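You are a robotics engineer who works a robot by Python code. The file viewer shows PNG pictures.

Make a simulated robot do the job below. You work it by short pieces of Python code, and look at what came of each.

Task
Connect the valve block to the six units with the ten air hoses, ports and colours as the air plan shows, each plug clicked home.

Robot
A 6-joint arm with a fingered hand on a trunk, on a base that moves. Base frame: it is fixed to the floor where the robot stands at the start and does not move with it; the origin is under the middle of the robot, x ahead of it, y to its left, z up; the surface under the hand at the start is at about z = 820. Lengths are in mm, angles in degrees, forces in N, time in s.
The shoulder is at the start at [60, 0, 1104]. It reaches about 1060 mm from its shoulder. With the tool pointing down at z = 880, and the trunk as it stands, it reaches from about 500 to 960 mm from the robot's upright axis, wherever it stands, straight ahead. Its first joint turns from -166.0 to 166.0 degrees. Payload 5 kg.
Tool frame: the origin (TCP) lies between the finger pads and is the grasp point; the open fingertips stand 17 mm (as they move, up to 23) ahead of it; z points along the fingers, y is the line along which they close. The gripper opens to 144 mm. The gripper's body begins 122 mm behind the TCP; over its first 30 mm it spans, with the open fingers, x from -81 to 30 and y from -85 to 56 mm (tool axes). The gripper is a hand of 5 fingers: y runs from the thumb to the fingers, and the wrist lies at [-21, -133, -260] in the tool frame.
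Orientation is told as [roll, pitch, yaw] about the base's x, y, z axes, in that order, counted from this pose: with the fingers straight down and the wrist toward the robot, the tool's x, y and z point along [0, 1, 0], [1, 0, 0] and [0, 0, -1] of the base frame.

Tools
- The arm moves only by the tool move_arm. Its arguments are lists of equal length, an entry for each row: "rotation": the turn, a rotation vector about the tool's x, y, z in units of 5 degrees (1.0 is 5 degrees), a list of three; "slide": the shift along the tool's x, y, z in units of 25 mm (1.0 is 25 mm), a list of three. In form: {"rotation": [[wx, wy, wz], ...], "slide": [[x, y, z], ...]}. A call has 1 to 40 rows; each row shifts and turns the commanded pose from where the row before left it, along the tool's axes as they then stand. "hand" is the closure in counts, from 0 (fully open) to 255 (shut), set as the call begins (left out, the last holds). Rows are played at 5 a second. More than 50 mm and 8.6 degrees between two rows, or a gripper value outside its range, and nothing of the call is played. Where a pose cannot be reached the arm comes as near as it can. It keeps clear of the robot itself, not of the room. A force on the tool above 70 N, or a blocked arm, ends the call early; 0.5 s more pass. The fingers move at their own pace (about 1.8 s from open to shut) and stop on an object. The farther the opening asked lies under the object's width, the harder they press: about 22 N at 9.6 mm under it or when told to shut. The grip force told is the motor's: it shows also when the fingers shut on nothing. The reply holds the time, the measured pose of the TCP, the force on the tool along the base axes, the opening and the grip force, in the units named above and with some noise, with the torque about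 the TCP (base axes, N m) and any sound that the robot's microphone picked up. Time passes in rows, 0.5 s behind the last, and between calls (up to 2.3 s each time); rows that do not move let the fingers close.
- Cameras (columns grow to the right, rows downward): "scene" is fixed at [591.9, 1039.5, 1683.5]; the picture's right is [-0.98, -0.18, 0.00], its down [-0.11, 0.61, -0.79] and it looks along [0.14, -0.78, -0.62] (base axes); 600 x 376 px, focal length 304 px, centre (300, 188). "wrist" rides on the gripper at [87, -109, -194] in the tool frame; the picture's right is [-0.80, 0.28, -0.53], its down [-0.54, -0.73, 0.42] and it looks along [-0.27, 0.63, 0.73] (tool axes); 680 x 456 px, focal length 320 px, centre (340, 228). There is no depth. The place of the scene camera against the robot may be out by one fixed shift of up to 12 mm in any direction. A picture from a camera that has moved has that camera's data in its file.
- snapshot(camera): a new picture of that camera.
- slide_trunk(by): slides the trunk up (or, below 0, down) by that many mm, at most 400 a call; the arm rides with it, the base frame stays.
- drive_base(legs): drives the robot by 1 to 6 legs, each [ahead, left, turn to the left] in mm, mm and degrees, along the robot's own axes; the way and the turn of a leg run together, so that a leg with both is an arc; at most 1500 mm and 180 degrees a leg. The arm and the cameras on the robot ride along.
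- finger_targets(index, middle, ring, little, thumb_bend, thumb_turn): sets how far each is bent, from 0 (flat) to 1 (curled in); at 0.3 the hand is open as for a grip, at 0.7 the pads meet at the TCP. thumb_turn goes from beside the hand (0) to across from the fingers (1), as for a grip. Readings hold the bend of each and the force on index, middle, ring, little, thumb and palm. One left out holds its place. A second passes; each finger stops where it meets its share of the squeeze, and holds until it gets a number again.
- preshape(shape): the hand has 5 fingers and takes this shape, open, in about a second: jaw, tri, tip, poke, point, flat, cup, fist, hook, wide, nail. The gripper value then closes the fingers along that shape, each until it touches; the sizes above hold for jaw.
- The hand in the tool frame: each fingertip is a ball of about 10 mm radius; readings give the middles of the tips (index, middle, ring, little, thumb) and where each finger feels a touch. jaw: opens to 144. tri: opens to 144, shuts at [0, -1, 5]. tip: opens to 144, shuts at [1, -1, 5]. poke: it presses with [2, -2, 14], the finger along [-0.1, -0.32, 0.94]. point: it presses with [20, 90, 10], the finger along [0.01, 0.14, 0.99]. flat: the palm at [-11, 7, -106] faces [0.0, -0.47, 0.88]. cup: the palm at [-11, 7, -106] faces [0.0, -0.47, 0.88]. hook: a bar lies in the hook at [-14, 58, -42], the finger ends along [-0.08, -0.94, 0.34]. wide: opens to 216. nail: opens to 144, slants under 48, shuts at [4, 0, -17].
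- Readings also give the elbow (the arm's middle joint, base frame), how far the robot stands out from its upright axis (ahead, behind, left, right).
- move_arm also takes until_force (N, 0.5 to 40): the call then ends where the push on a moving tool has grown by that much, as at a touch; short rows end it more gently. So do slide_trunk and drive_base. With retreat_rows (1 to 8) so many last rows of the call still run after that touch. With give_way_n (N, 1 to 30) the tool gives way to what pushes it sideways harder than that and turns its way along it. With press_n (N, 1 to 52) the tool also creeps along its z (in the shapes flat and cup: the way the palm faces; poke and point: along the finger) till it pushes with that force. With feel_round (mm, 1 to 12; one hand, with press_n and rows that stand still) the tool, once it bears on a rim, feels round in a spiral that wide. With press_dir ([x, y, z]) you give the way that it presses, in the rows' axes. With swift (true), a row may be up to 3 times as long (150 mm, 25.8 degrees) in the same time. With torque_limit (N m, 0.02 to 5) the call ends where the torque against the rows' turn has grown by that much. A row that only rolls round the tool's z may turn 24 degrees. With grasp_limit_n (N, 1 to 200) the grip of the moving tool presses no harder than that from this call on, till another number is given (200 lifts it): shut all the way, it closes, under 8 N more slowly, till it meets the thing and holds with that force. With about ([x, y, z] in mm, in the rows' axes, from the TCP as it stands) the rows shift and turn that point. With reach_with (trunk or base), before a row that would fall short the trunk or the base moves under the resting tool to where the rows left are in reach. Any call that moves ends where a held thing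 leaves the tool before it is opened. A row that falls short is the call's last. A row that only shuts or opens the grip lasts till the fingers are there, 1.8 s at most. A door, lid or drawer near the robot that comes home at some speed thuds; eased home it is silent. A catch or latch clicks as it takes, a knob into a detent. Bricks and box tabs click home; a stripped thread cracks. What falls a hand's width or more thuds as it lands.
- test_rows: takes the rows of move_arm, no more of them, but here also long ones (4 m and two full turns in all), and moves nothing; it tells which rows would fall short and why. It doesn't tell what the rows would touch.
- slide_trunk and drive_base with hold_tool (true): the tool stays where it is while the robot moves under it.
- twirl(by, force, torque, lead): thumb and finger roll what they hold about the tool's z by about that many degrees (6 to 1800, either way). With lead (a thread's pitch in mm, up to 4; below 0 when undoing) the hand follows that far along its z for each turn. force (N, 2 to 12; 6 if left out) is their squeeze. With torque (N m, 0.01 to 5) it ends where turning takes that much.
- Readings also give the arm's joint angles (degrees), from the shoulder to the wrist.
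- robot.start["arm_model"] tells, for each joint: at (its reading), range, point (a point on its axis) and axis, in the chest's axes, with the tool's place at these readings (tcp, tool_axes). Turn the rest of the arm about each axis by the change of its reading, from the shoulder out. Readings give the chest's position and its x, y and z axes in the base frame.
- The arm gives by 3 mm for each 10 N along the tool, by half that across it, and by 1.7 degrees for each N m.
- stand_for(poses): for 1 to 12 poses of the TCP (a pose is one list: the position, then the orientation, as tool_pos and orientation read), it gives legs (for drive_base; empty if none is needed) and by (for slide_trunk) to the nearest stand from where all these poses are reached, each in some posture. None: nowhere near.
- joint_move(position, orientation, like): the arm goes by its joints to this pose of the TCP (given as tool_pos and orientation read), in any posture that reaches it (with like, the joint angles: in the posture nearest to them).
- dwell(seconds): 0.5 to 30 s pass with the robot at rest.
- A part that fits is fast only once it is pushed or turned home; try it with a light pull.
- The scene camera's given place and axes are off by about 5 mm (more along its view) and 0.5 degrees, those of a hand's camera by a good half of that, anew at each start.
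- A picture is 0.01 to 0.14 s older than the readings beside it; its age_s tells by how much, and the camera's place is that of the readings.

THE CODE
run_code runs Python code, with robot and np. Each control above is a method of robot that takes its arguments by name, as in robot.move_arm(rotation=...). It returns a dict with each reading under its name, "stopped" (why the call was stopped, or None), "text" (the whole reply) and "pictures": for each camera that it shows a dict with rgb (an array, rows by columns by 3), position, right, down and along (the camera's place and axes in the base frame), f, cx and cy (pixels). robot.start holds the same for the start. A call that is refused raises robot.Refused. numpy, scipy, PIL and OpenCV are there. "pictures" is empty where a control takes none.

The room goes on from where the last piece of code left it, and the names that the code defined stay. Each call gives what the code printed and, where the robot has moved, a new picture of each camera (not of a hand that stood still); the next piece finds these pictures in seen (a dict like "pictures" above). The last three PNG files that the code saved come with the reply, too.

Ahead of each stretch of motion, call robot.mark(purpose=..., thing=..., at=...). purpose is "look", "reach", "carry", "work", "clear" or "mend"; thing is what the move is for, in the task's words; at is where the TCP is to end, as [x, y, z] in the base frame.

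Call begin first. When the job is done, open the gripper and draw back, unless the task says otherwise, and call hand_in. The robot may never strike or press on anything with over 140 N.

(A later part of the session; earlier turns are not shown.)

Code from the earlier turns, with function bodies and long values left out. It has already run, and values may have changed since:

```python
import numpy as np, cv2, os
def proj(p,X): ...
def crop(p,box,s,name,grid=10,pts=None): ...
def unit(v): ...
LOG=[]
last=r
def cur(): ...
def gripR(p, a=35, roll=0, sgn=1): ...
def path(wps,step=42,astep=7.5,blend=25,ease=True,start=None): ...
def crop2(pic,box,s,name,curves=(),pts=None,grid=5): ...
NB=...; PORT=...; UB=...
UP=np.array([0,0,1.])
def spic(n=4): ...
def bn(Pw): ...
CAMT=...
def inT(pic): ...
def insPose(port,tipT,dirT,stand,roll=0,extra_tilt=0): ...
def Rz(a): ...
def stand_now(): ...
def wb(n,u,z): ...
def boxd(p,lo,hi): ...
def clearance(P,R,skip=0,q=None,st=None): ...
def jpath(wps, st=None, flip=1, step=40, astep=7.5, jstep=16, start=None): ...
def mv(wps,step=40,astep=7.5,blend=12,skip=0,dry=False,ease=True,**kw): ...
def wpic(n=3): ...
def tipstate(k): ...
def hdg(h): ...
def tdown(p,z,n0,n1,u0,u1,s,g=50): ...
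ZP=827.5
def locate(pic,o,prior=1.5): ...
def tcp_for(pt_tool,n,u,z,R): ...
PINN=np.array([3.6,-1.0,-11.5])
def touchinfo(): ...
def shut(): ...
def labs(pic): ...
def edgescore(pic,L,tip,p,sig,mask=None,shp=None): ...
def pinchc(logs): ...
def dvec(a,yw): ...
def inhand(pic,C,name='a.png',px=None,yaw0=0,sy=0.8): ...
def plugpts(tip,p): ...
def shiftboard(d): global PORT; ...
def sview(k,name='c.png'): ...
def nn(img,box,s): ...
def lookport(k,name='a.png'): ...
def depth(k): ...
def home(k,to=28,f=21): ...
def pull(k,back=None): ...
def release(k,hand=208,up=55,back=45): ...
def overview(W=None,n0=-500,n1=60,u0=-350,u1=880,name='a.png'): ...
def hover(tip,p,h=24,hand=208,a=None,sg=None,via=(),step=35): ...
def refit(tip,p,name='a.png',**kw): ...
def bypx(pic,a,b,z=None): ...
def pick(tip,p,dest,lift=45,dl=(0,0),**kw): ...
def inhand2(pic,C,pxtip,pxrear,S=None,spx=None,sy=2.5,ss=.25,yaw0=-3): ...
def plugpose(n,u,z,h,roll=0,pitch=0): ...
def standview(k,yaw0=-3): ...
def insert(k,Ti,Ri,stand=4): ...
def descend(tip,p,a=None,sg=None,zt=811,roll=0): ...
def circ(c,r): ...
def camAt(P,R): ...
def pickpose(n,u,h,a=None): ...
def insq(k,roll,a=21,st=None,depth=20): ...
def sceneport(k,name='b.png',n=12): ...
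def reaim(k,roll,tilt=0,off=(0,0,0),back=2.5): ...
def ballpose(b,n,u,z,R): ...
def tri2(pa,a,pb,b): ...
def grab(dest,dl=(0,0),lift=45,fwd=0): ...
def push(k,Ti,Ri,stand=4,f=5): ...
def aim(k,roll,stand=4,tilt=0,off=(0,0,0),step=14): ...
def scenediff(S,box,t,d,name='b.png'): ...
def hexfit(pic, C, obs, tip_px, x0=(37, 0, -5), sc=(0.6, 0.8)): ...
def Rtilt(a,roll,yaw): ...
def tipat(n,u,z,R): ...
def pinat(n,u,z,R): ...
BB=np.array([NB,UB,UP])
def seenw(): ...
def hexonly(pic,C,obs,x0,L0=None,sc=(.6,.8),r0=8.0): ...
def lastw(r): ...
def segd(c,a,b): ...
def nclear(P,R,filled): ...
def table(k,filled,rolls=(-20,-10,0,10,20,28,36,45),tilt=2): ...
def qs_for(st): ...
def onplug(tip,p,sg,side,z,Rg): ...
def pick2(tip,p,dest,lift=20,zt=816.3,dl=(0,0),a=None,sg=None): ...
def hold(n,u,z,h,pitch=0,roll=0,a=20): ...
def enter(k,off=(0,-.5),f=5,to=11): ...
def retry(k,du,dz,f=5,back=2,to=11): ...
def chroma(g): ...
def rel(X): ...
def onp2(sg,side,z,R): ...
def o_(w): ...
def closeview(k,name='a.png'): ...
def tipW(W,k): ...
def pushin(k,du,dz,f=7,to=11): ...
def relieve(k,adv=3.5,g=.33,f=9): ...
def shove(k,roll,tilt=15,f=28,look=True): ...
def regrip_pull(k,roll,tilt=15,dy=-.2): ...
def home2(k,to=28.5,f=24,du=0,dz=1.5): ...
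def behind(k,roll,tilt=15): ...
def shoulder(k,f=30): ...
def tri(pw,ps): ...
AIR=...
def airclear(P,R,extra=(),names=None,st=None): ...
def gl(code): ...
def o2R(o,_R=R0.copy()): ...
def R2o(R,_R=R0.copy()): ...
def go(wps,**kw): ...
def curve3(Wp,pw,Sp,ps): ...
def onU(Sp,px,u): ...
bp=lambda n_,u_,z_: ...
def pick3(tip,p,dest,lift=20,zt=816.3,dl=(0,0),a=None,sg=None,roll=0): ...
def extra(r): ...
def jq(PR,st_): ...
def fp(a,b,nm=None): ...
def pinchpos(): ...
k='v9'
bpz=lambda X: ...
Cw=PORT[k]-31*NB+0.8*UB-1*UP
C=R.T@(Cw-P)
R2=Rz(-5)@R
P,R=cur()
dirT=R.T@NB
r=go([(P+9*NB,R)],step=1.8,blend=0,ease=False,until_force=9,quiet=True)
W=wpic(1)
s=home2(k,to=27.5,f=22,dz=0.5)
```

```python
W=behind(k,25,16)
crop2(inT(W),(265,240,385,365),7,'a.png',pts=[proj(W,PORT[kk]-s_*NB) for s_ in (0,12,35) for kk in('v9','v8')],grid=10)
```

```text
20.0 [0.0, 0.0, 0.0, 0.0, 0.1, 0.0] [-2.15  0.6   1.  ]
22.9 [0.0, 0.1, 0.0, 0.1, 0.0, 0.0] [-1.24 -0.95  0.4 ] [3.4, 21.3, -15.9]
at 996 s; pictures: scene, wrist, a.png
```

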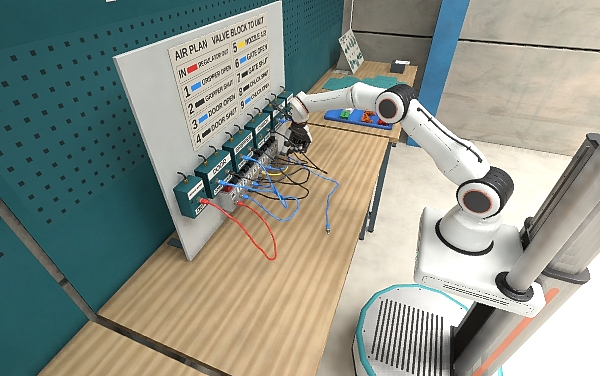

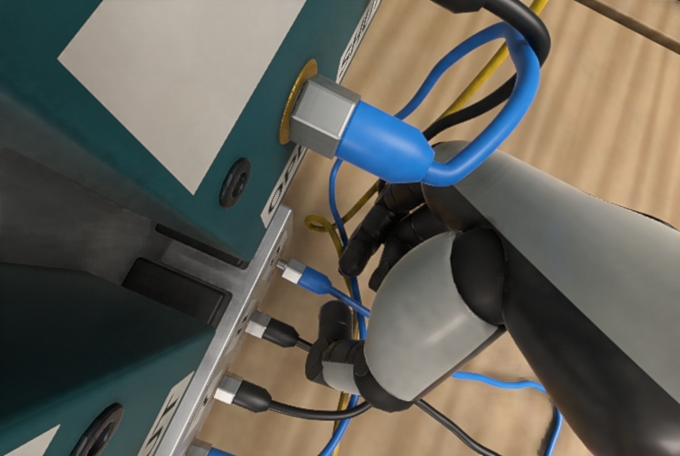

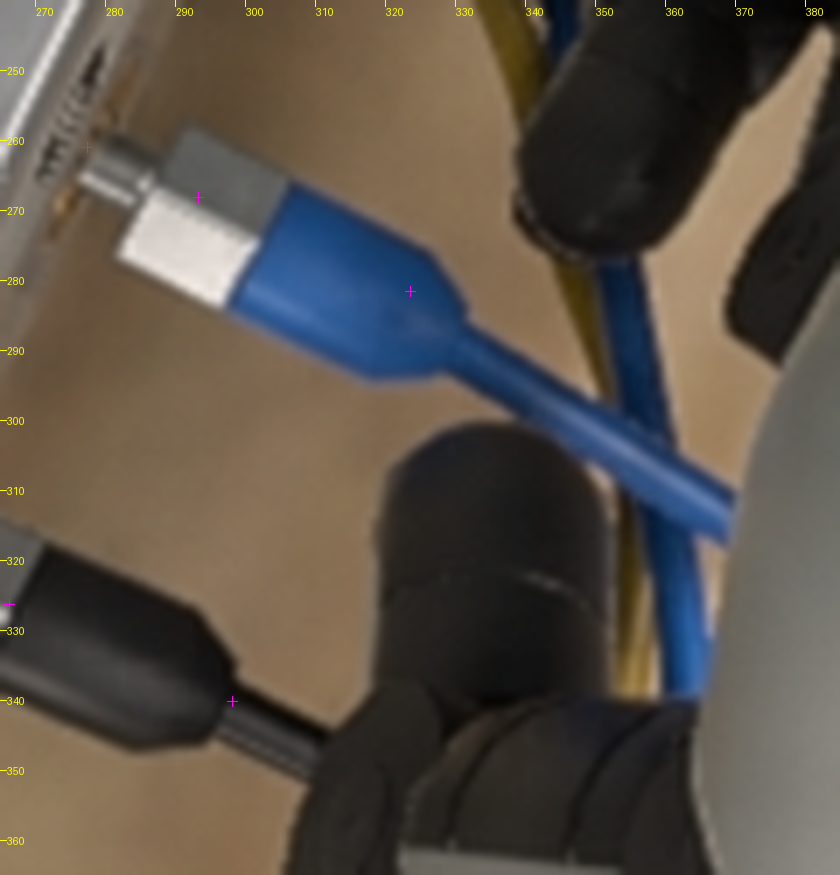

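```python
S=spic(12); crop(S,(266,143,296,161),30,'b.png',grid=5,pts=[proj(S,PORT['v9']-s_*NB+s_*.08*UB) for s_ in(0,18,41)])
Rb=gripR(NB,16,25); Cc=np.array([4,-1.3,-10.5]); Tb=PORT[k]-35*NB+2.6*UB-1*UP-Rb@Cc
r=go([(Tb,Rb)],step=5,blend=0,still=1,quiet=True); P,R=cur(); print(bn(P+R@Cc)-bn(PORT[k]),BB@np.array(r['force']))
W=wpic(1); crop2(inT(W),(265,240,385,365),7,'a.png',pts=[proj(W,PORT[kk]-s_*NB) for s_ in (0,12,35) for kk in('v9','v8')],grid=10)
```

```text
[-34.35   3.06   0.1 ] [-0.98  0.32  0.3 ]
at 997 s; pictures: scene, wrist, b.png, a.png
```

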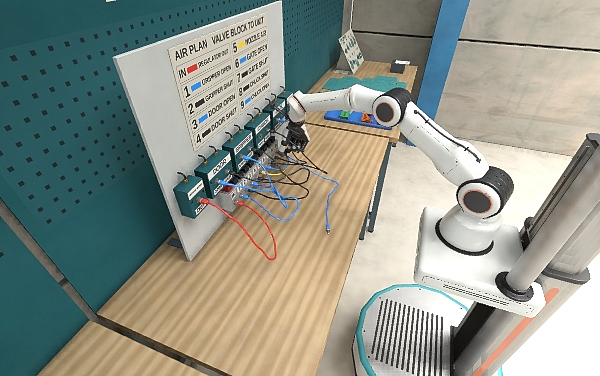

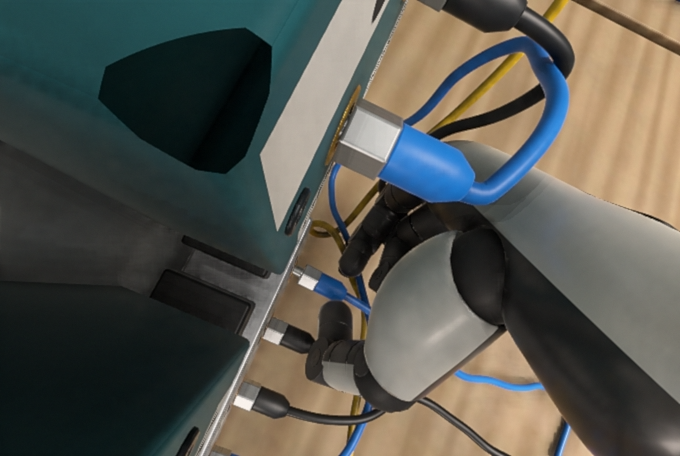

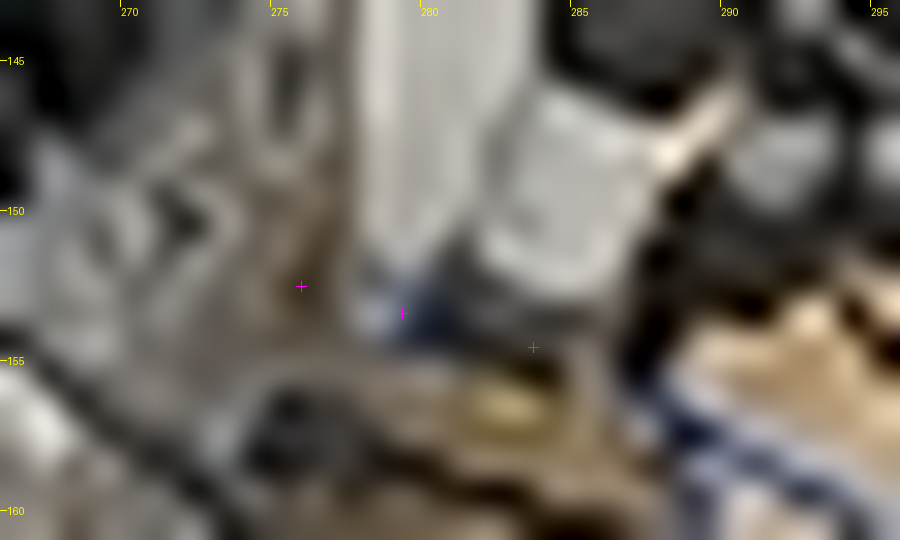

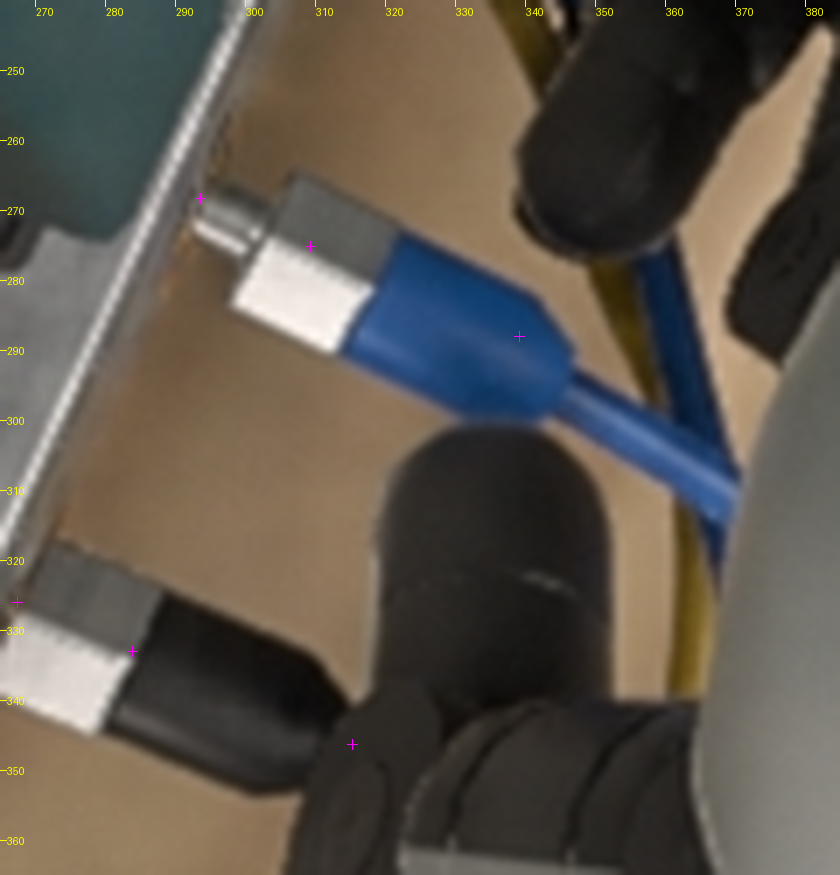

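```python
P,R=cur(); r=go([(P+.05*NB,R)],blend=0,hand=255,still=3,quiet=True); print(r['grip_width'],r['finger forces'],r.get('touch'),BB@r['force'],r['fingertips'][0])
P,R=cur(); dirT=R.T@NB; tipT=Cc+44*dirT
r=go([(P-2.2*UB-0.5*UP+1*NB,R),(P-2.4*UB-0.5*UP+7*NB,R)],step=1.8,blend=0,ease=False,until_force=12,quiet=True); tipstate(k); print(pinchpos(),r['finger forces'],r['touch'],r['grip_width'],r['wrist_torque'])
```

```text
5.3 [11.3, 0.0, 0.0, 0.0, 9.2, 0.0] [[5.4, 6.5, -9.5], None, None, None, [3.6, -9.6, -8.1]] [-1.56 -0.91 -0.4 ] [5.2, 11.8, -14.6]
   >> stopped in row 5: the force on the tool changed by as much as was asked; the commanded pose now lies on the row's line, as far along as the tool got
   tip [12.6  0.  -0.5] F [-2.2  0.1  1.5]
[-33.2   1.3  -2.7] [24.3, 0.0, 0.1, 0.1, 25.1, 0.0] [[2.1, 5.1, -8.7], None, None, None, [1.2, -7.7, -8.9]] 3.8 [-0.09, -0.11, -0.04]
at 1001 s; pictures: scene, wrist
```

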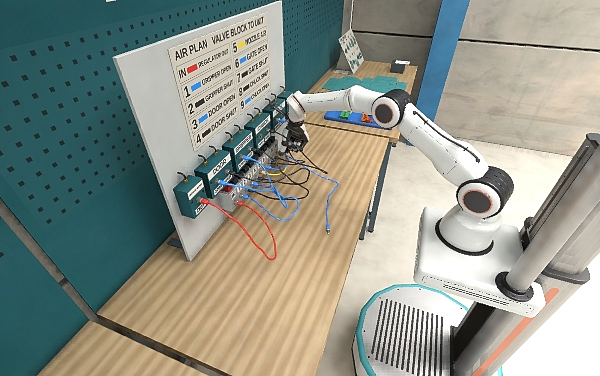

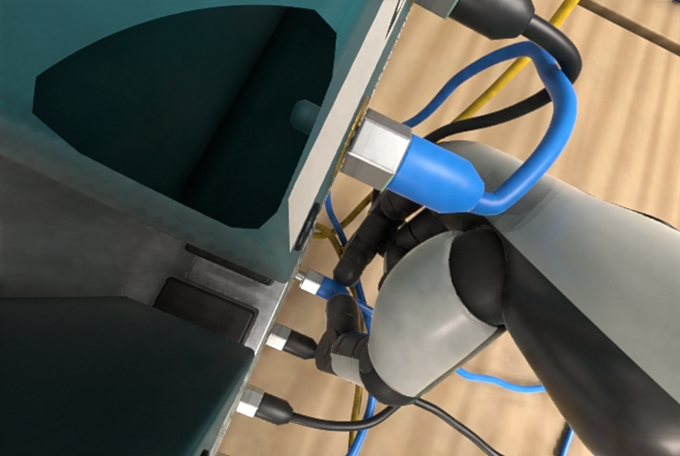

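```python
W=wpic(1); crop2(inT(W),(265,240,385,365),7,'a.png',pts=[proj(W,PORT[kk]-s_*NB) for s_ in (0,12,35) for kk in('v9','v8')],grid=10)
S=spic(8); P,R=cur(); crop(S,(262,85,332,175),11,'b.png',grid=5); print(bn(P+R@np.array([92,-114,-203.])),last['joint angles'])
```

```text
[   0.22   14.6  1152.58] [22.3, 59.0, 0.0, 51.1, -25.8, 62.4, 63.5]
at 1001 s; pictures: a.png, b.png
```

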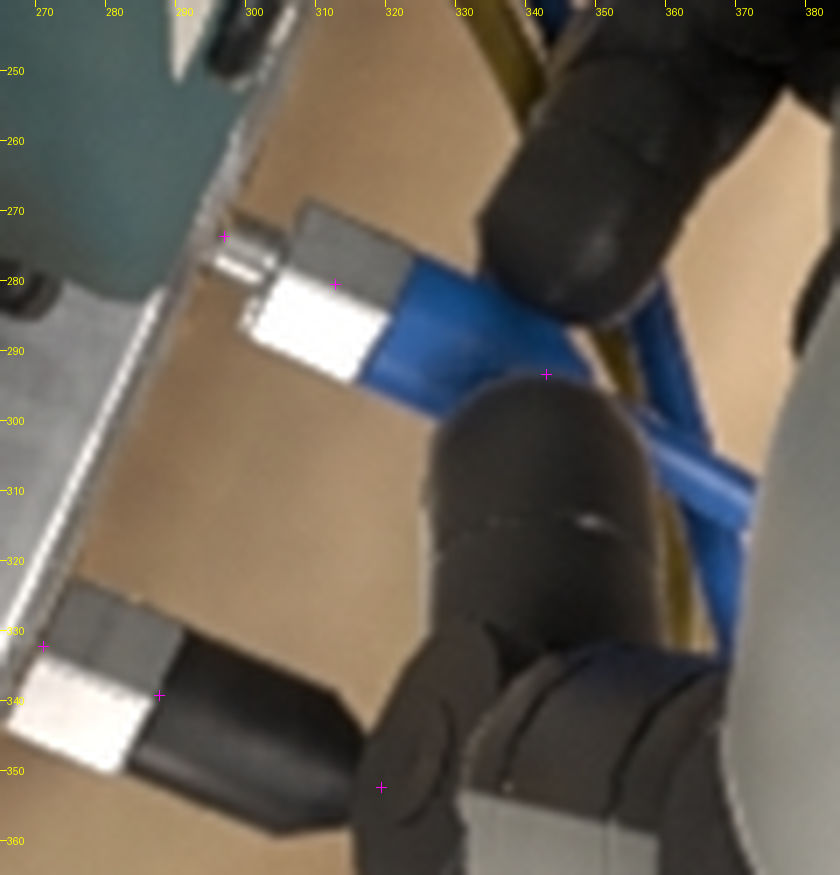

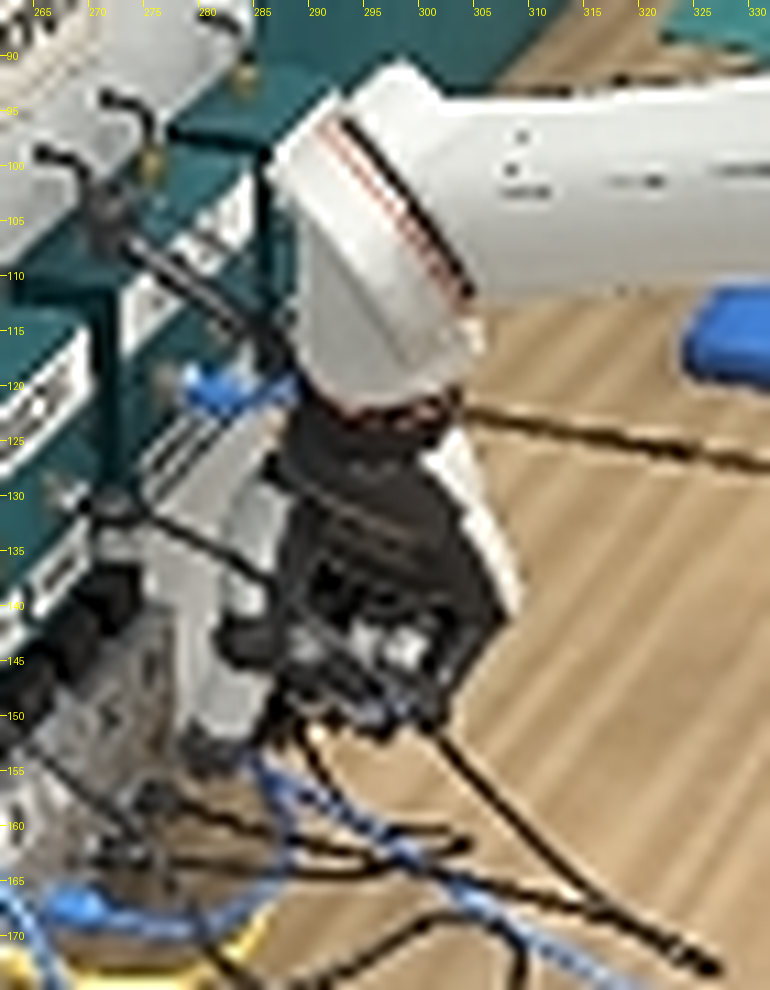

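```python
P,R=cur()
r=go([(P+0.3*UP+17*NB,R)],step=2.4,blend=0,ease=False,until_force=28,quiet=True); tipstate(k); s='snap' in r['text']; print('snap',s,pinchpos(),r['finger forces'],r['touch'],r['grip_width'],r['wrist_torque'])
```

```text
tip [23.  -3.9 -0.7] F [-20.2   0.9   4.5]
snap False [-25.7  -2.5  -2.5] [22.7, 0.1, 0.0, 0.0, 26.3, 0.1] [[1.2, 5.2, -9.4], None, None, None, [-3.4, -7.9, -10.3]] 5.0 [-0.15, -0.23, -0.26]
at 1003 s; pictures: scene, wrist
```

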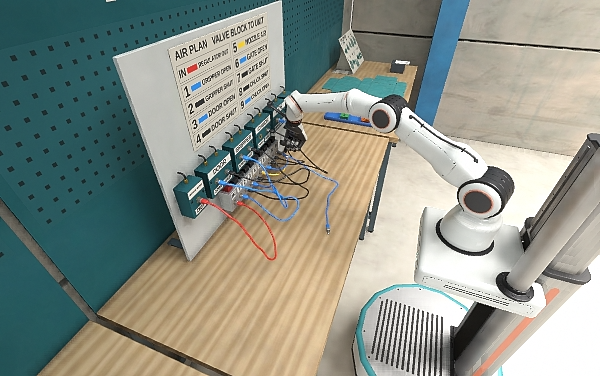

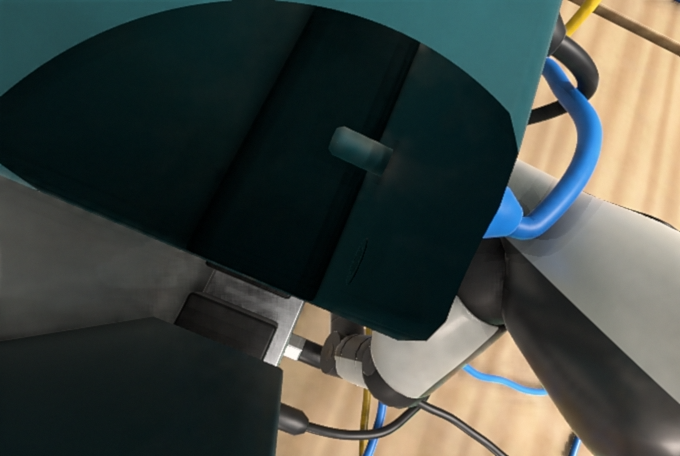

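```python
P,R=cur(); e=2.6*UB+1.8*UP
r=go([(P+e+0.8*NB,R),(P+e+0.6*UB+5.5*NB,R)],step=1.3,blend=0,ease=False,until_force=10,quiet=True); tipstate(k); s='snap' in r['text']; print('snap',s,pinchpos(),r['finger forces'],r['touch'],r['grip_width'],r['wrist_torque'])
```

```text
>> heard: snap ; stopped in row 7: the force on the tool changed by as much as was asked; the commanded pose now lies on the row's line, as far along as the tool got
   tip [28.5 -1.5  0.4] F [-8.9  0.5  2.4]
snap True [-18.8   0.6  -1.3] [21.9, 0.1, 0.1, 0.0, 25.0, 0.0] [[1.0, 5.0, -8.9], None, None, None, [-0.2, -8.9, -11.5]] 4.7 [-0.13, -0.27, -0.18]
at 1005 s; pictures: scene, wrist
```

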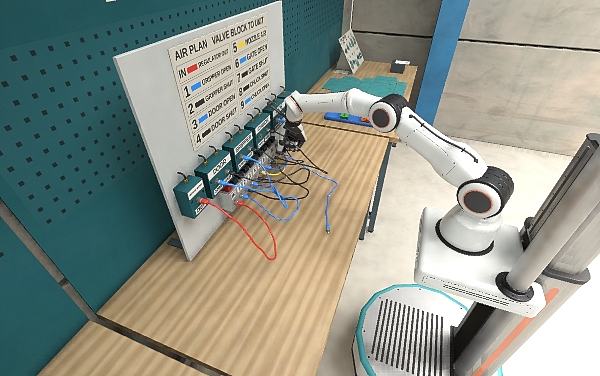

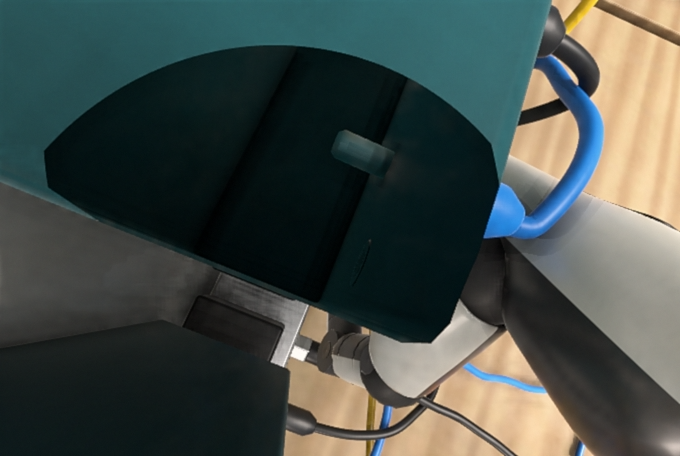

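```python
ok=pull(k); print(last['finger forces'],last['touch'],last['grip_width'])
if ok:
    release(k,up=50,back=85); P,R=cur()
    r=go([(P-30*NB+9*UP-2*UB,R),(P-90*NB+52*UP-6*UB,R)],step=22,blend=12,quiet=True); print(bn(cur()[0]),r['force'])
    W=wpic(1); c_=proj(W,PORT['v8']-20*NB); crop2(inT(W),(c_[0]-60,c_[1]-80,c_[0]+80,c_[1]+80),6,'a.png',pts=[proj(W,PORT[kk]-s_*NB) for s_ in (0,12,35) for kk in('v9','v8','v7')],grid=10)
S=spic(10); tdown(S,826,-500,60,-150,650,1.8).save('b.png')
```

```text
tip [24.4 -0.9  0.2] F [ 5.7 -0.7  0.6]
   pull holds 5.7
[22.9, 0.0, 0.1, 0.1, 23.0, 0.0] [[1.8, 4.4, -9.2], None, None, None, [1.0, -9.0, -10.0]] 4.1
   open 25.2 [0.1, 0.0, 0.1, 0.0, 0.1, 0.1] [-1.3, 0.2, 0.4]
[-113.31   -2.98  955.5 ] [0.1, -0.2, -0.2]
at 1009 s; pictures: scene, wrist, a.png, b.png
```

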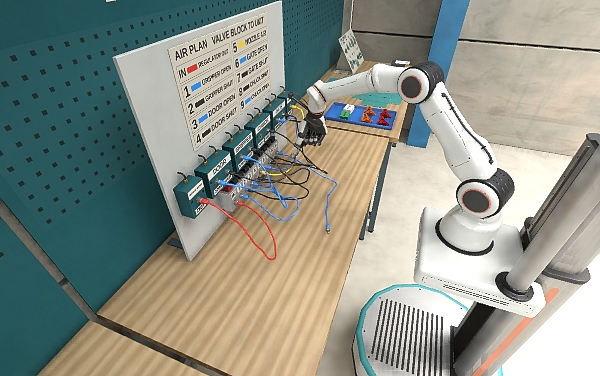

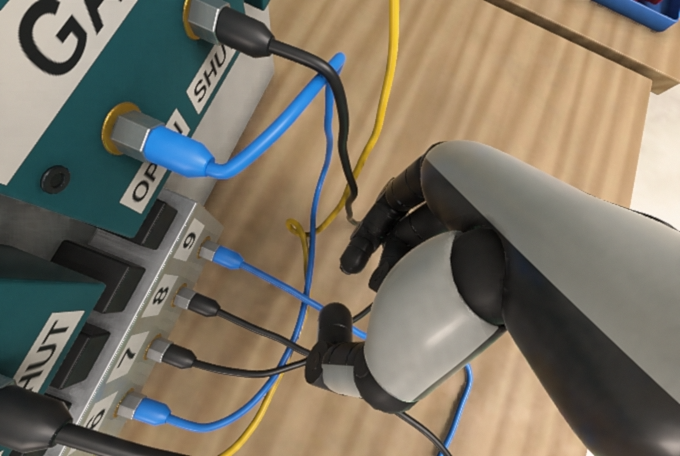

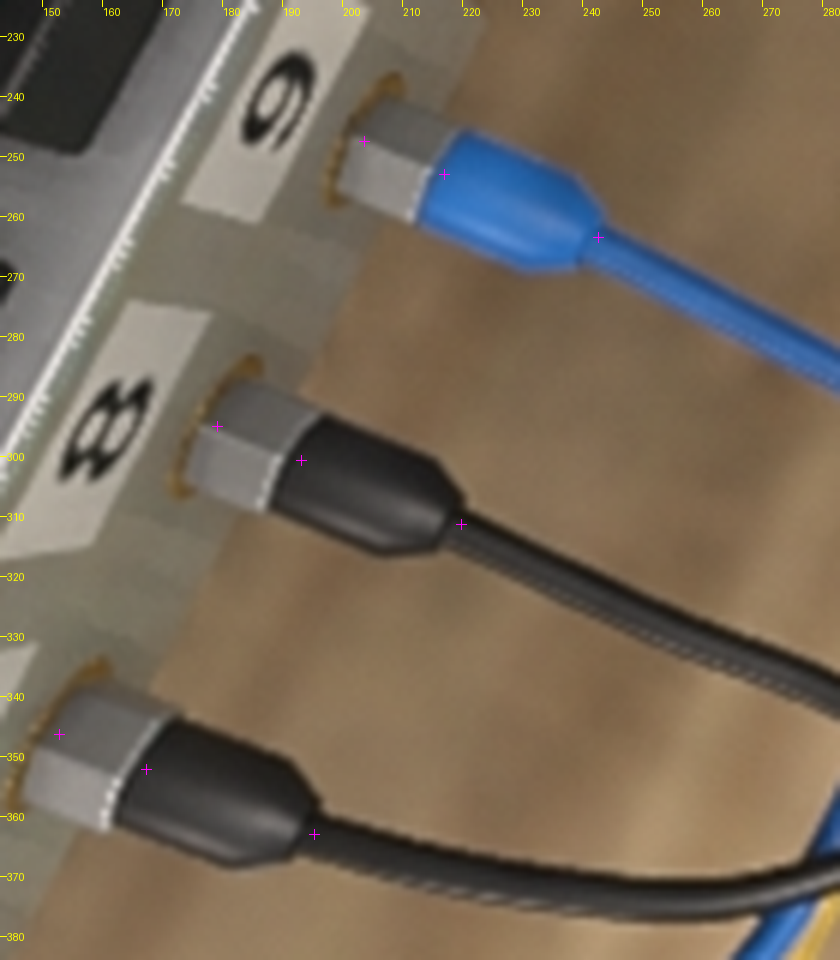

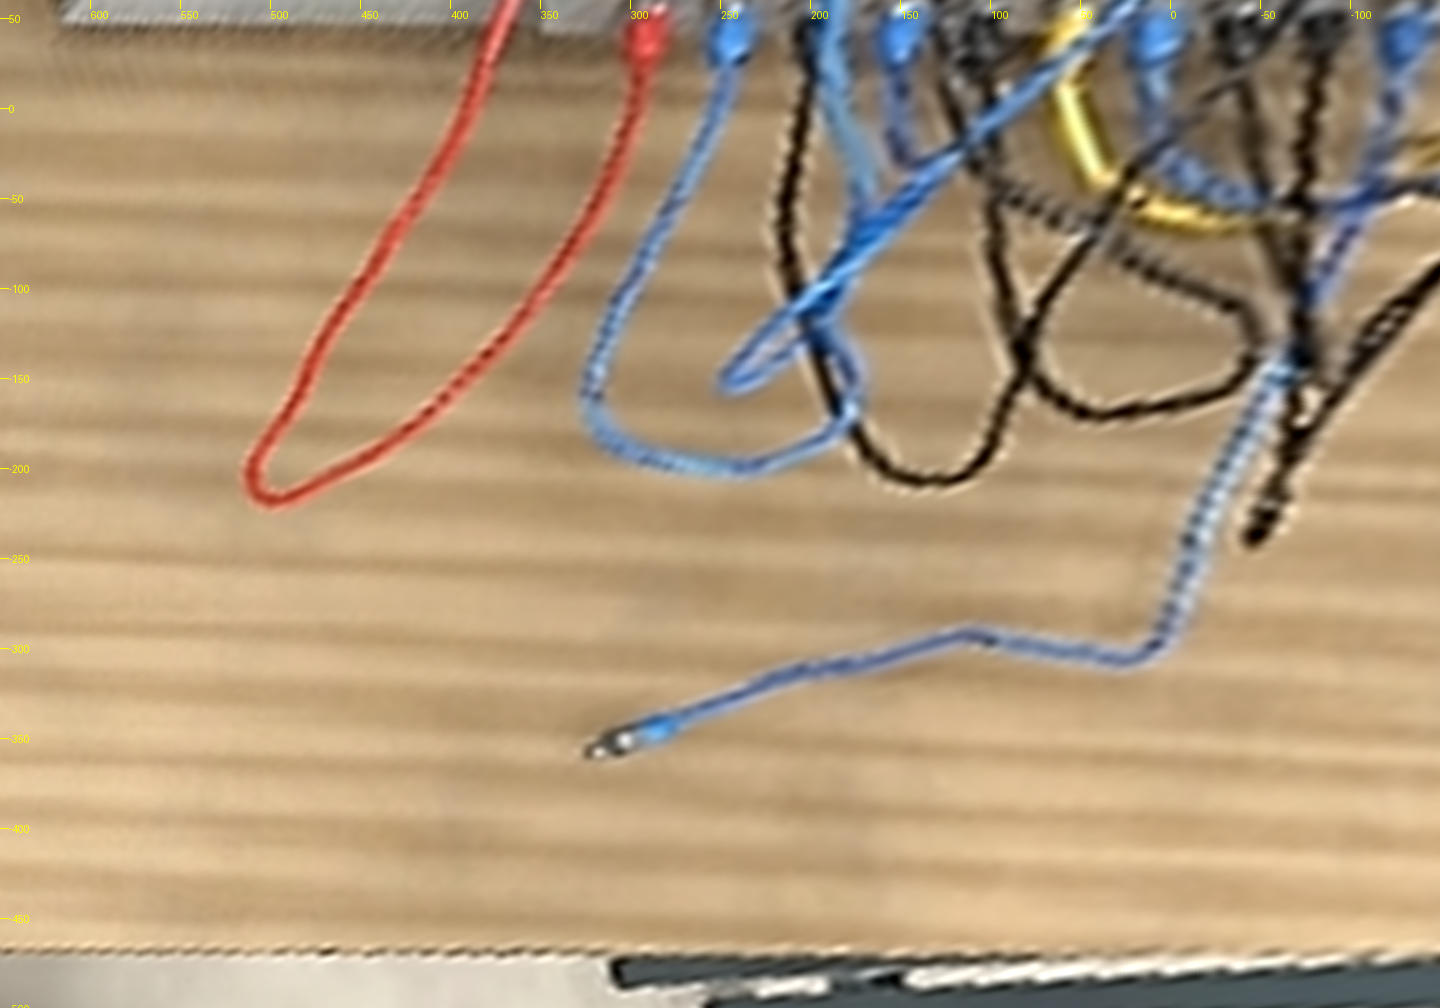

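```python
def camat(clock):
    x_=min(LOG,key=lambda y:abs(y['clock']-clock)); P_,R_=np.array(x_['tool_pos']),o2R(x_['orientation'])
    c_=dict(CAMT); c_['position']=P_+R_@np.array(CAMT['position'])
    for a1 in('right','down','along'): c_[a1]=R_@np.array(CAMT[a1])
    return c_
print(tri2(camat(949),(505,452),S,(329,176)),tri2(camat(959),(436,449),S,(327,173.5)),tri2(camat(959),(436,449),camat(977),(342,240)))
k='chO'
AIR['K4']=[(-35,74,1071),(-130,85,1045),(-230,110,980),(-290,125,945),(-200,90,915),(-35,42,916)]
p=hdg(106); tip=wb(-352,306,ZP)+26*p
Rg=gripR(p,20); T=tip-37*p-Rg@PINN
wps_=[o_(hold(-240,5,1060,10,0,14,a=16)),o_(hold(-365,150,1085,62,0,0,a=18)),o_(hold(-368,280,960,100,0,0,a=20)),(T+[0,0,50],Rg,'o'),(T+[0,0,24],Rg)]
for P_,R_ in path(jpath(wps_),36,7.5,30,True): print(bn(P_).round(0),jq((P_,R_),stand_now()),{a_:v[0] for a_,v in airclear(P_,R_).items() if v[0]<40})
print(mv(wps_,step=36,blend=30,dry=True))
```

```text
(array([-292.,  118.,  937.]), np.float64(1.3)) (array([-284.,  130.,  954.]), np.float64(6.7)) (array([-284.,  129.,  955.]), np.float64(7.3))
[-129.   -2.  967.] [26, 79, -23, 52, 64] {'B1': 35, 'Y': 25}
[-157.    0.  988.] [26, 86, -24, 49, 63] {}
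[-185.    2. 1008.] [27, 92, -26, 47, 62] {}
[-214.    5. 1029.] [27, 98, -27, 46, 60] {}
[-243.   15. 1046.] [28, 103, -24, 44, 52] {}
[-263.   31. 1054.] [30, 108, -17, 42, 40] {}
[-278.   49. 1057.] [31, 111, -9, 41, 27] {}
[-294.   68. 1060.] [32, 115, -1, 39, 14] {}
[-310.   86. 1063.] [33, 119, 7, 38, 1] {}
[-327.  106. 1067.] [33, 124, 15, 36, -12] {}
[-344.  126. 1070.] [34, 130, 23, 34, -25] {}
[-357.  148. 1066.] [33, 134, 31, 34, -38] {}
[-364.  172. 1051.] [33, 136, 37, 35, -50] {}
[-365.  196. 1029.] [31, 137, 41, 37, -61] {}
[-365.  221. 1006.] [30, 137, 47, 39, -72] {}
[-366.  246.  981.] [28, 138, 52, 41, -84] {}
[-365.  268.  954.] [26, 138, 59, 42, -95] {}
[-360.  284.  923.] [25, 137, 65, 42, -106] {}
[-354.  291.  889.] [23, 135, 71, 42, -114] {}
[-348.  296.  855.] [22, 133, 76, 42, -122] {}
[-348.  296.  839.] [22, 133, 79, 42, -125] {}
CHECK True 21 rows; qmin [  22.  -12.    0.   79.  -27.   34. -125.] qmax [ 34.  38.   0. 138.  79.  52.  64.] dq 13.0 clear (np.float64(24.3), ('table', 1)) row 20
True
at 1009 s; pictures: scene, wrist
```

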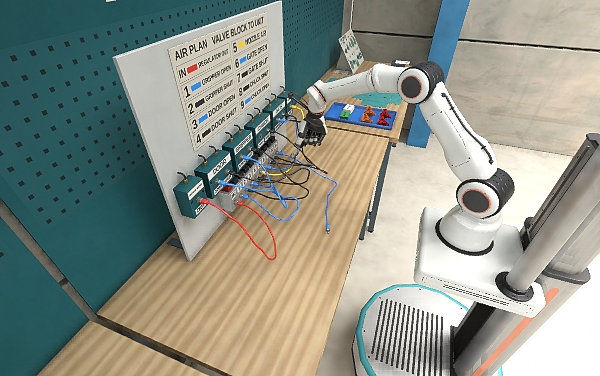

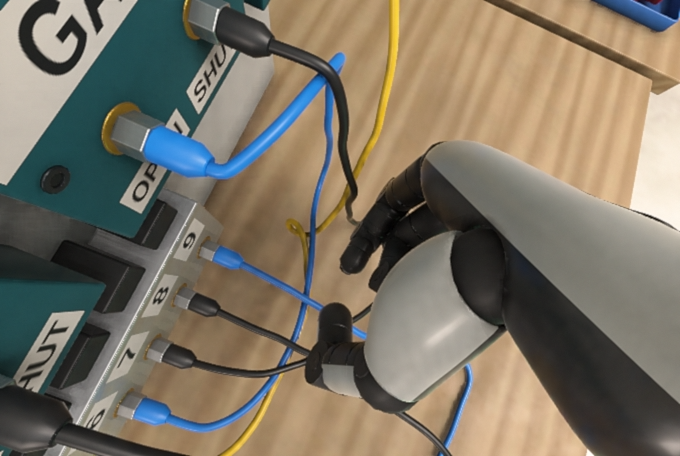

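```python
robot.mark(purpose='reach',thing='loose blue hose plug',at=T.round().tolist())
r=mv(wps_,step=36,blend=30,hand=208,still=1,quiet=True); print(r['force'])
W,tip,p=refit(tip,p)
```

```text
CHECK True 21 rows; qmin [  22.  -12.    0.   79.  -27.   34. -125.] qmax [ 34.  38.   0. 138.  79.  52.  64.] dq 13.0 clear (np.float64(24.3), ('table', 1)) row 20
[0.1, -0.2, 0.4]
plug middle n,u,heading [-351.4  304.3  111.2] score 11.14
at 1014 s; pictures: scene, wrist, a.png
```

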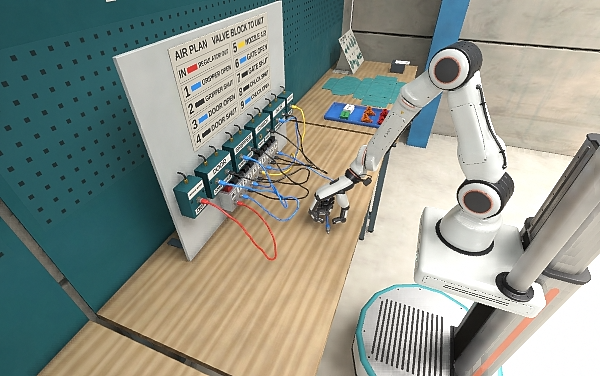

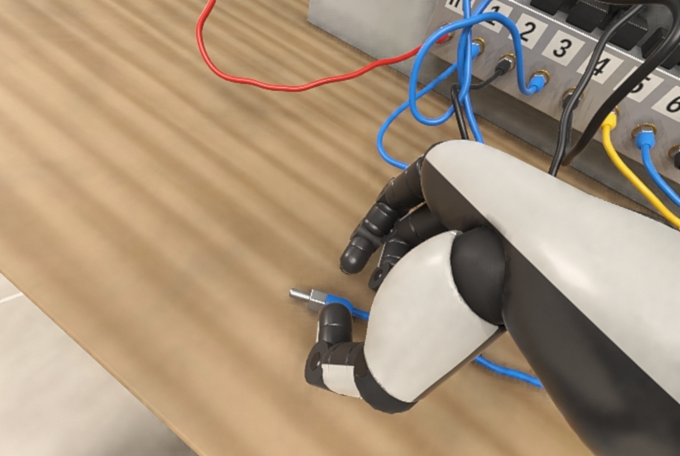

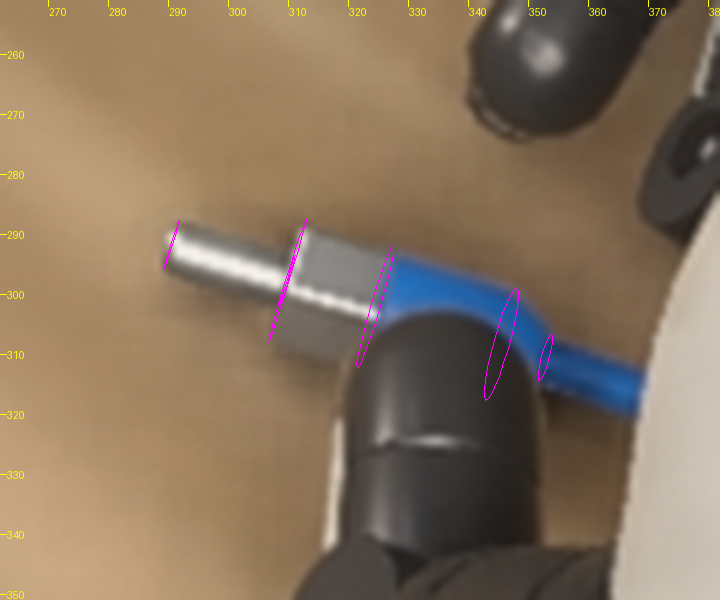

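```python
mid=tip-26*p; p=hdg(110); tip=mid+26*p
r=pick3(tip,p,'chO',lift=24,zt=816.5,dl=(-6,-6),a=20,sg=38)
if r: W=wpic(2); t_,d_=inhand(W,pinchc(LOG[-1:]),yaw0=0)
```

```text
down [ 0.09 -0.46 -0.6 ] [0.3, 0.4, -0.6] [0.1, 0.1, 0.0, 0.0, 0.0, 0.0]
shut 817.1 6.3 [10.7, 0.1, 0.0, 0.1, 9.4, 0.1] [[4.0, 4.9, -9.7], None, None, None, [5.8, -9.1, -9.9]]
up 5.4 [9.1, 0.0, 0.1, 0.0, 8.4, 0.0] [[1.5, 5.2, -11.1], None, None, None, [4.6, -9.8, -9.8]]
in hand: tip [38.7 -2.2 -0.1] station,angle,yaw,dy,dz [37.1 16.3  0.   0.1 -0.1] C [  3.   -2.3 -10.4] score 12.01 px [290.1 273. ] [356.9 301.8]
at 1020 s; pictures: scene, wrist, a.png
```

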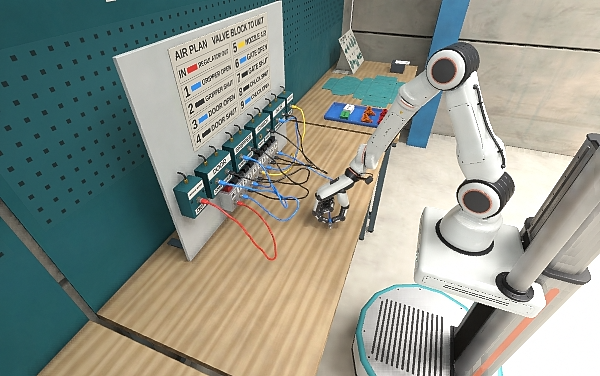

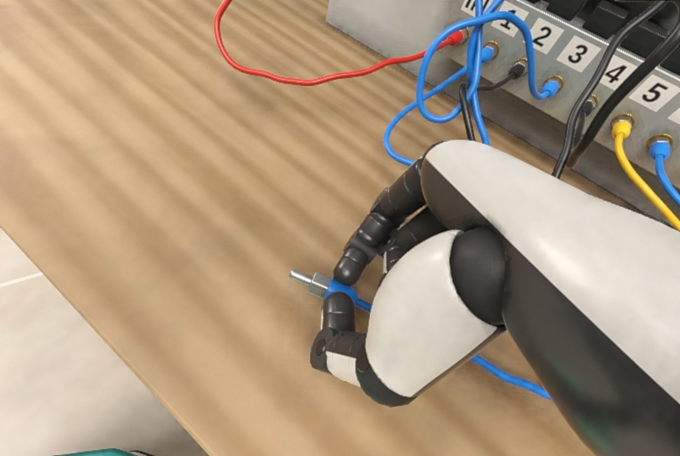

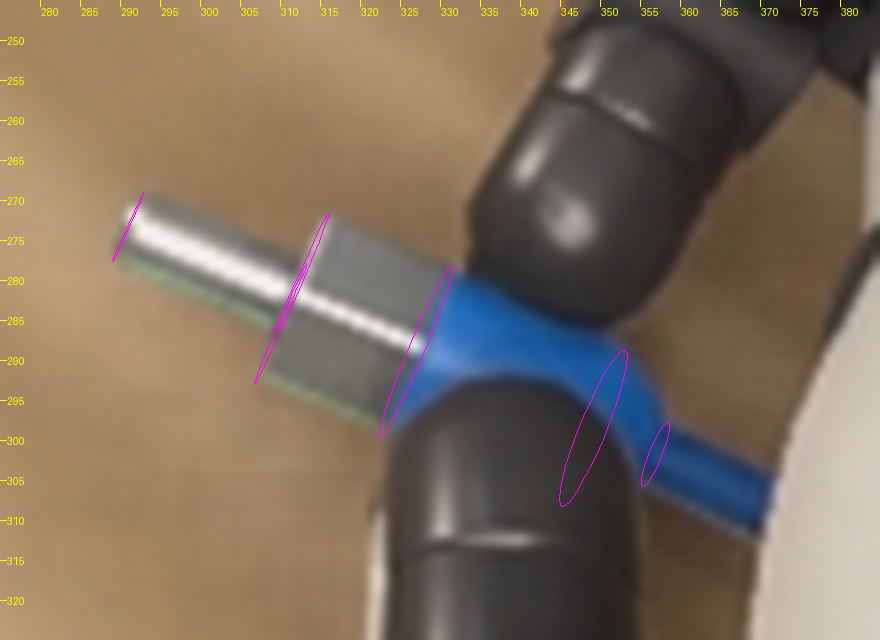

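```python
tipT,dirT=t_,d_; roll=-12
print(jq(insPose(PORT[k],tipT,dirT,-30,roll,2),stand_now()),nclear(*insPose(PORT[k],tipT,dirT,-22,roll,2),['chS','grS']),clearance(*insPose(PORT[k],tipT,dirT,-22,roll,2),2))
Ti,Ri=insPose(PORT[k],tipT,dirT,28,roll,2)
wps_=[o_(hold(-372,262,935,102,5,0,a=17)),o_(hold(-368,165,1065,62,8,0,a=16)),o_(hold(-235,135,1100,10,4,-6,a=16)),(Ti,Ri,'o')]
print([min(v[0] for v in airclear(P_,R_).values()) for P_,R_ in path(jpath(wps_),32,6,30,True)])
if mv(wps_,step=32,astep=6,blend=30,dry=True):
    r=mv(wps_,step=32,astep=6,blend=30,still=1,quiet=True); print(r['force'],r['finger forces'],r['touch'],r['grip_width'])
    out=standview(k,yaw0=0)
```

```text
[-1, 62, -77, 77, 95] ((12, 'chS', 2), (22, 'chS', 2)) (np.float64(5.2), ('units', 3))
[46, 47, 55, 54, 59, 65, 79, 95, 109, 119, 116, 110, 104, 100, 98, 97, 97, 94, 89, 86, 83, 78, 66, 55, 46, 36, 26, 22]
CHECK True 28 rows; qmin [  -1.  -11.    0.   79.  -79.   36. -121.] qmax [ 35.  35.   0. 139.  69.  72. 108.] dq 14.0 clear (np.float64(41.1), ('table', 1)) row 0
CHECK True 28 rows; qmin [  -1.  -11.    0.   79.  -79.   36. -121.] qmax [ 35.  35.   0. 139.  69.  72. 108.] dq 14.0 clear (np.float64(41.1), ('table', 1)) row 0
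[-0.5, 0.0, -0.3] [9.7, 0.1, 0.0, 0.0, 10.2, 0.0] [[1.9, 4.3, -11.2], None, None, None, [0.8, -7.8, -10.6]] 5.6
    chO [0.  0.5] 0.78
board offset [-0.1  0.2 -0.2]
in hand: tip [39.6 -1.7 -0.9] station,angle,yaw,dy,dz [39.5 14.7  0.   0.   0. ] C [  1.4  -1.8 -10.9] score 11.52 px [289.8 271.4] [356.1 301.1]
scene box (255, 129, 285, 145) x25; model tip at [310. 207.]
at 1026 s; pictures: scene, wrist, a.png, b.png
```

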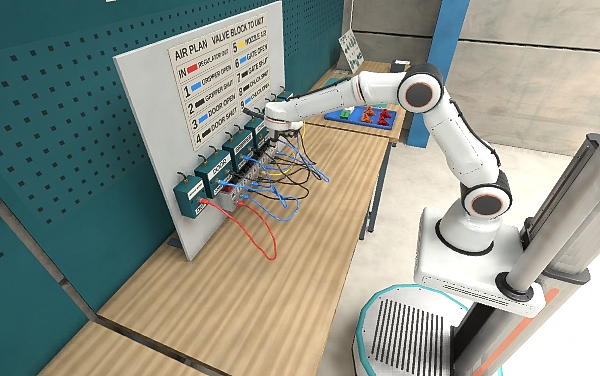

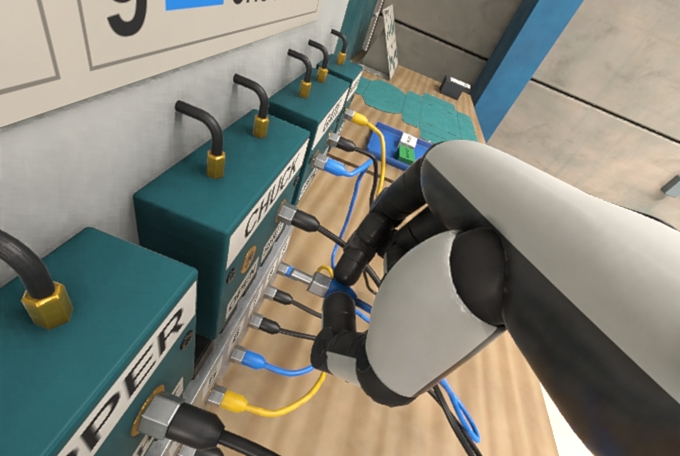

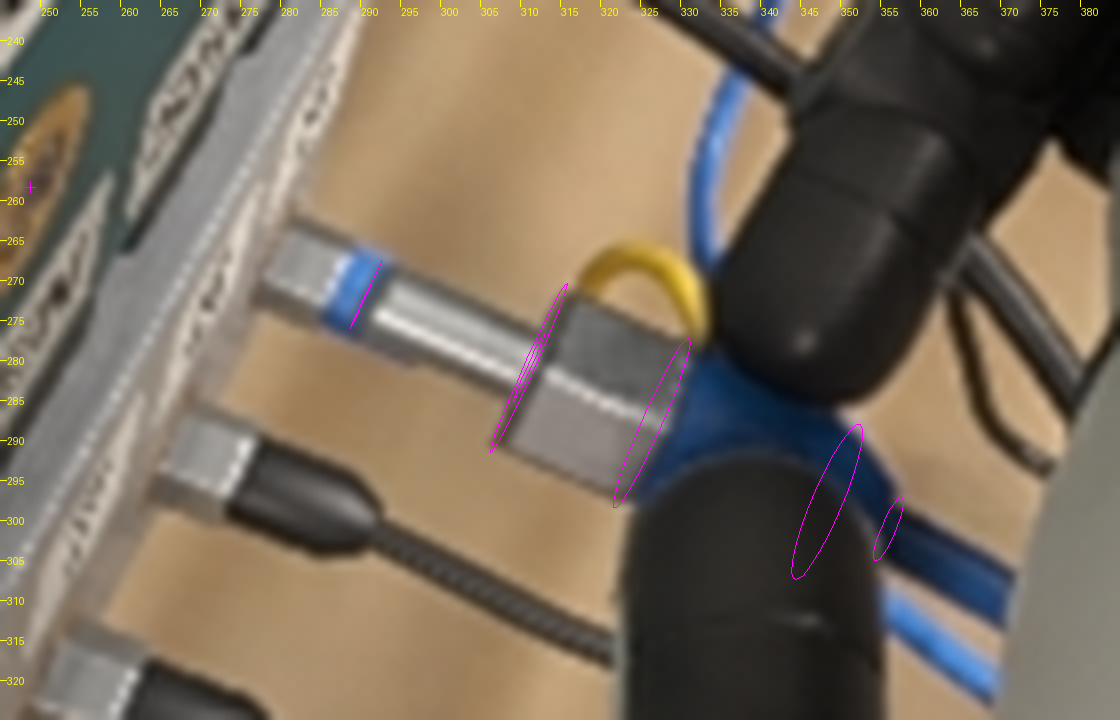

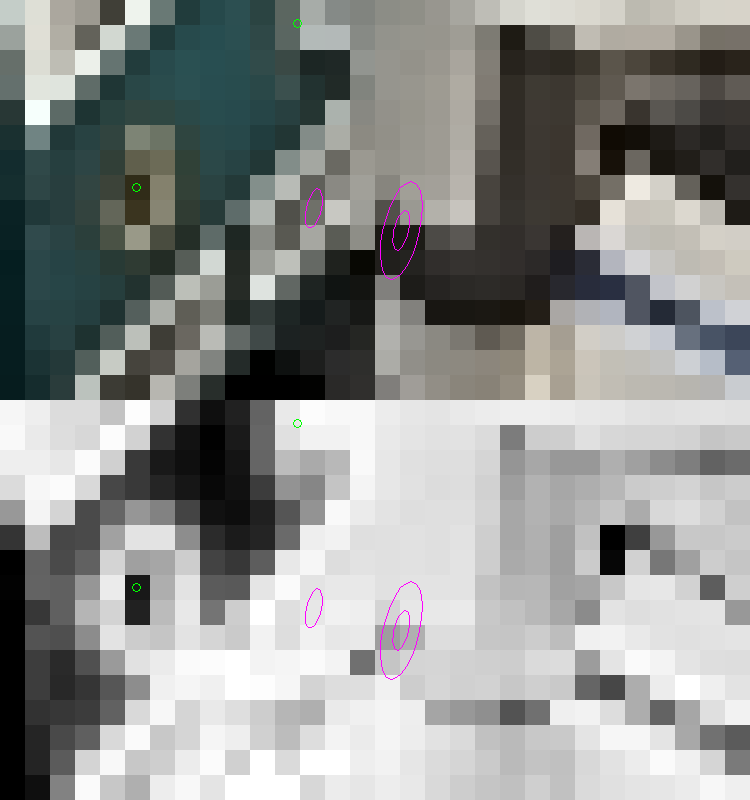

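```python
W=out[0]; C=pinchc(LOG[-3:])
obs=[(0,16.2,(316,271.3)),(1,16.2,(313.3,281.3)),(2,16.2,(308.3,290.5)),(0,28,(331,278.3)),(1,28,(328,287.7)),(2,28,(323.5,297.5))]
t3,d3=hexfit(W,C,obs,(290.2,271.7),x0=(38,12,0),sc=(.6,.8))
tipT=(t3+out[4])/2; dirT=unit(d3+out[5]); dirT[1]=0; dirT=unit(dirT); print(tipT,np.degrees(np.arctan2(dirT[2],dirT[0])))
aim(k,roll,5,2,(0,0,-.3))
W=closeview(k); print(tipW(W,k))
S=spic(14); P,R=cur(); crop(S,(252,128,277,144),36,'b.png',grid=5,pts=[proj(S,PORT[k]),proj(S,P+R@tipT),proj(S,P+R@(tipT-16*dirT))])
```

```text
hex fit: tip [40.6 -3.6 -3.9] station,angle,yaw,dy,dz,turn,r [38.1  9.6 -3.1  0.5  0.1 26.   8. ] res [-0.1  0.6 -1.  -1.  -1.5  0.   1.   0.3  2.2  0.6 -0.1 -0.5 -0.6  0.1  0.8  0.1]
[40.06 -2.67 -2.4 ] 12.15872032866818
clear at depth (np.float64(5.8), ('units', 3))
   tip [-4.3  0.7 -0.8] F [ 0.  -0.7 -0.4]
[-4.43  1.19  0.23]
at 1027 s; pictures: scene, wrist, a.png, b.png
```

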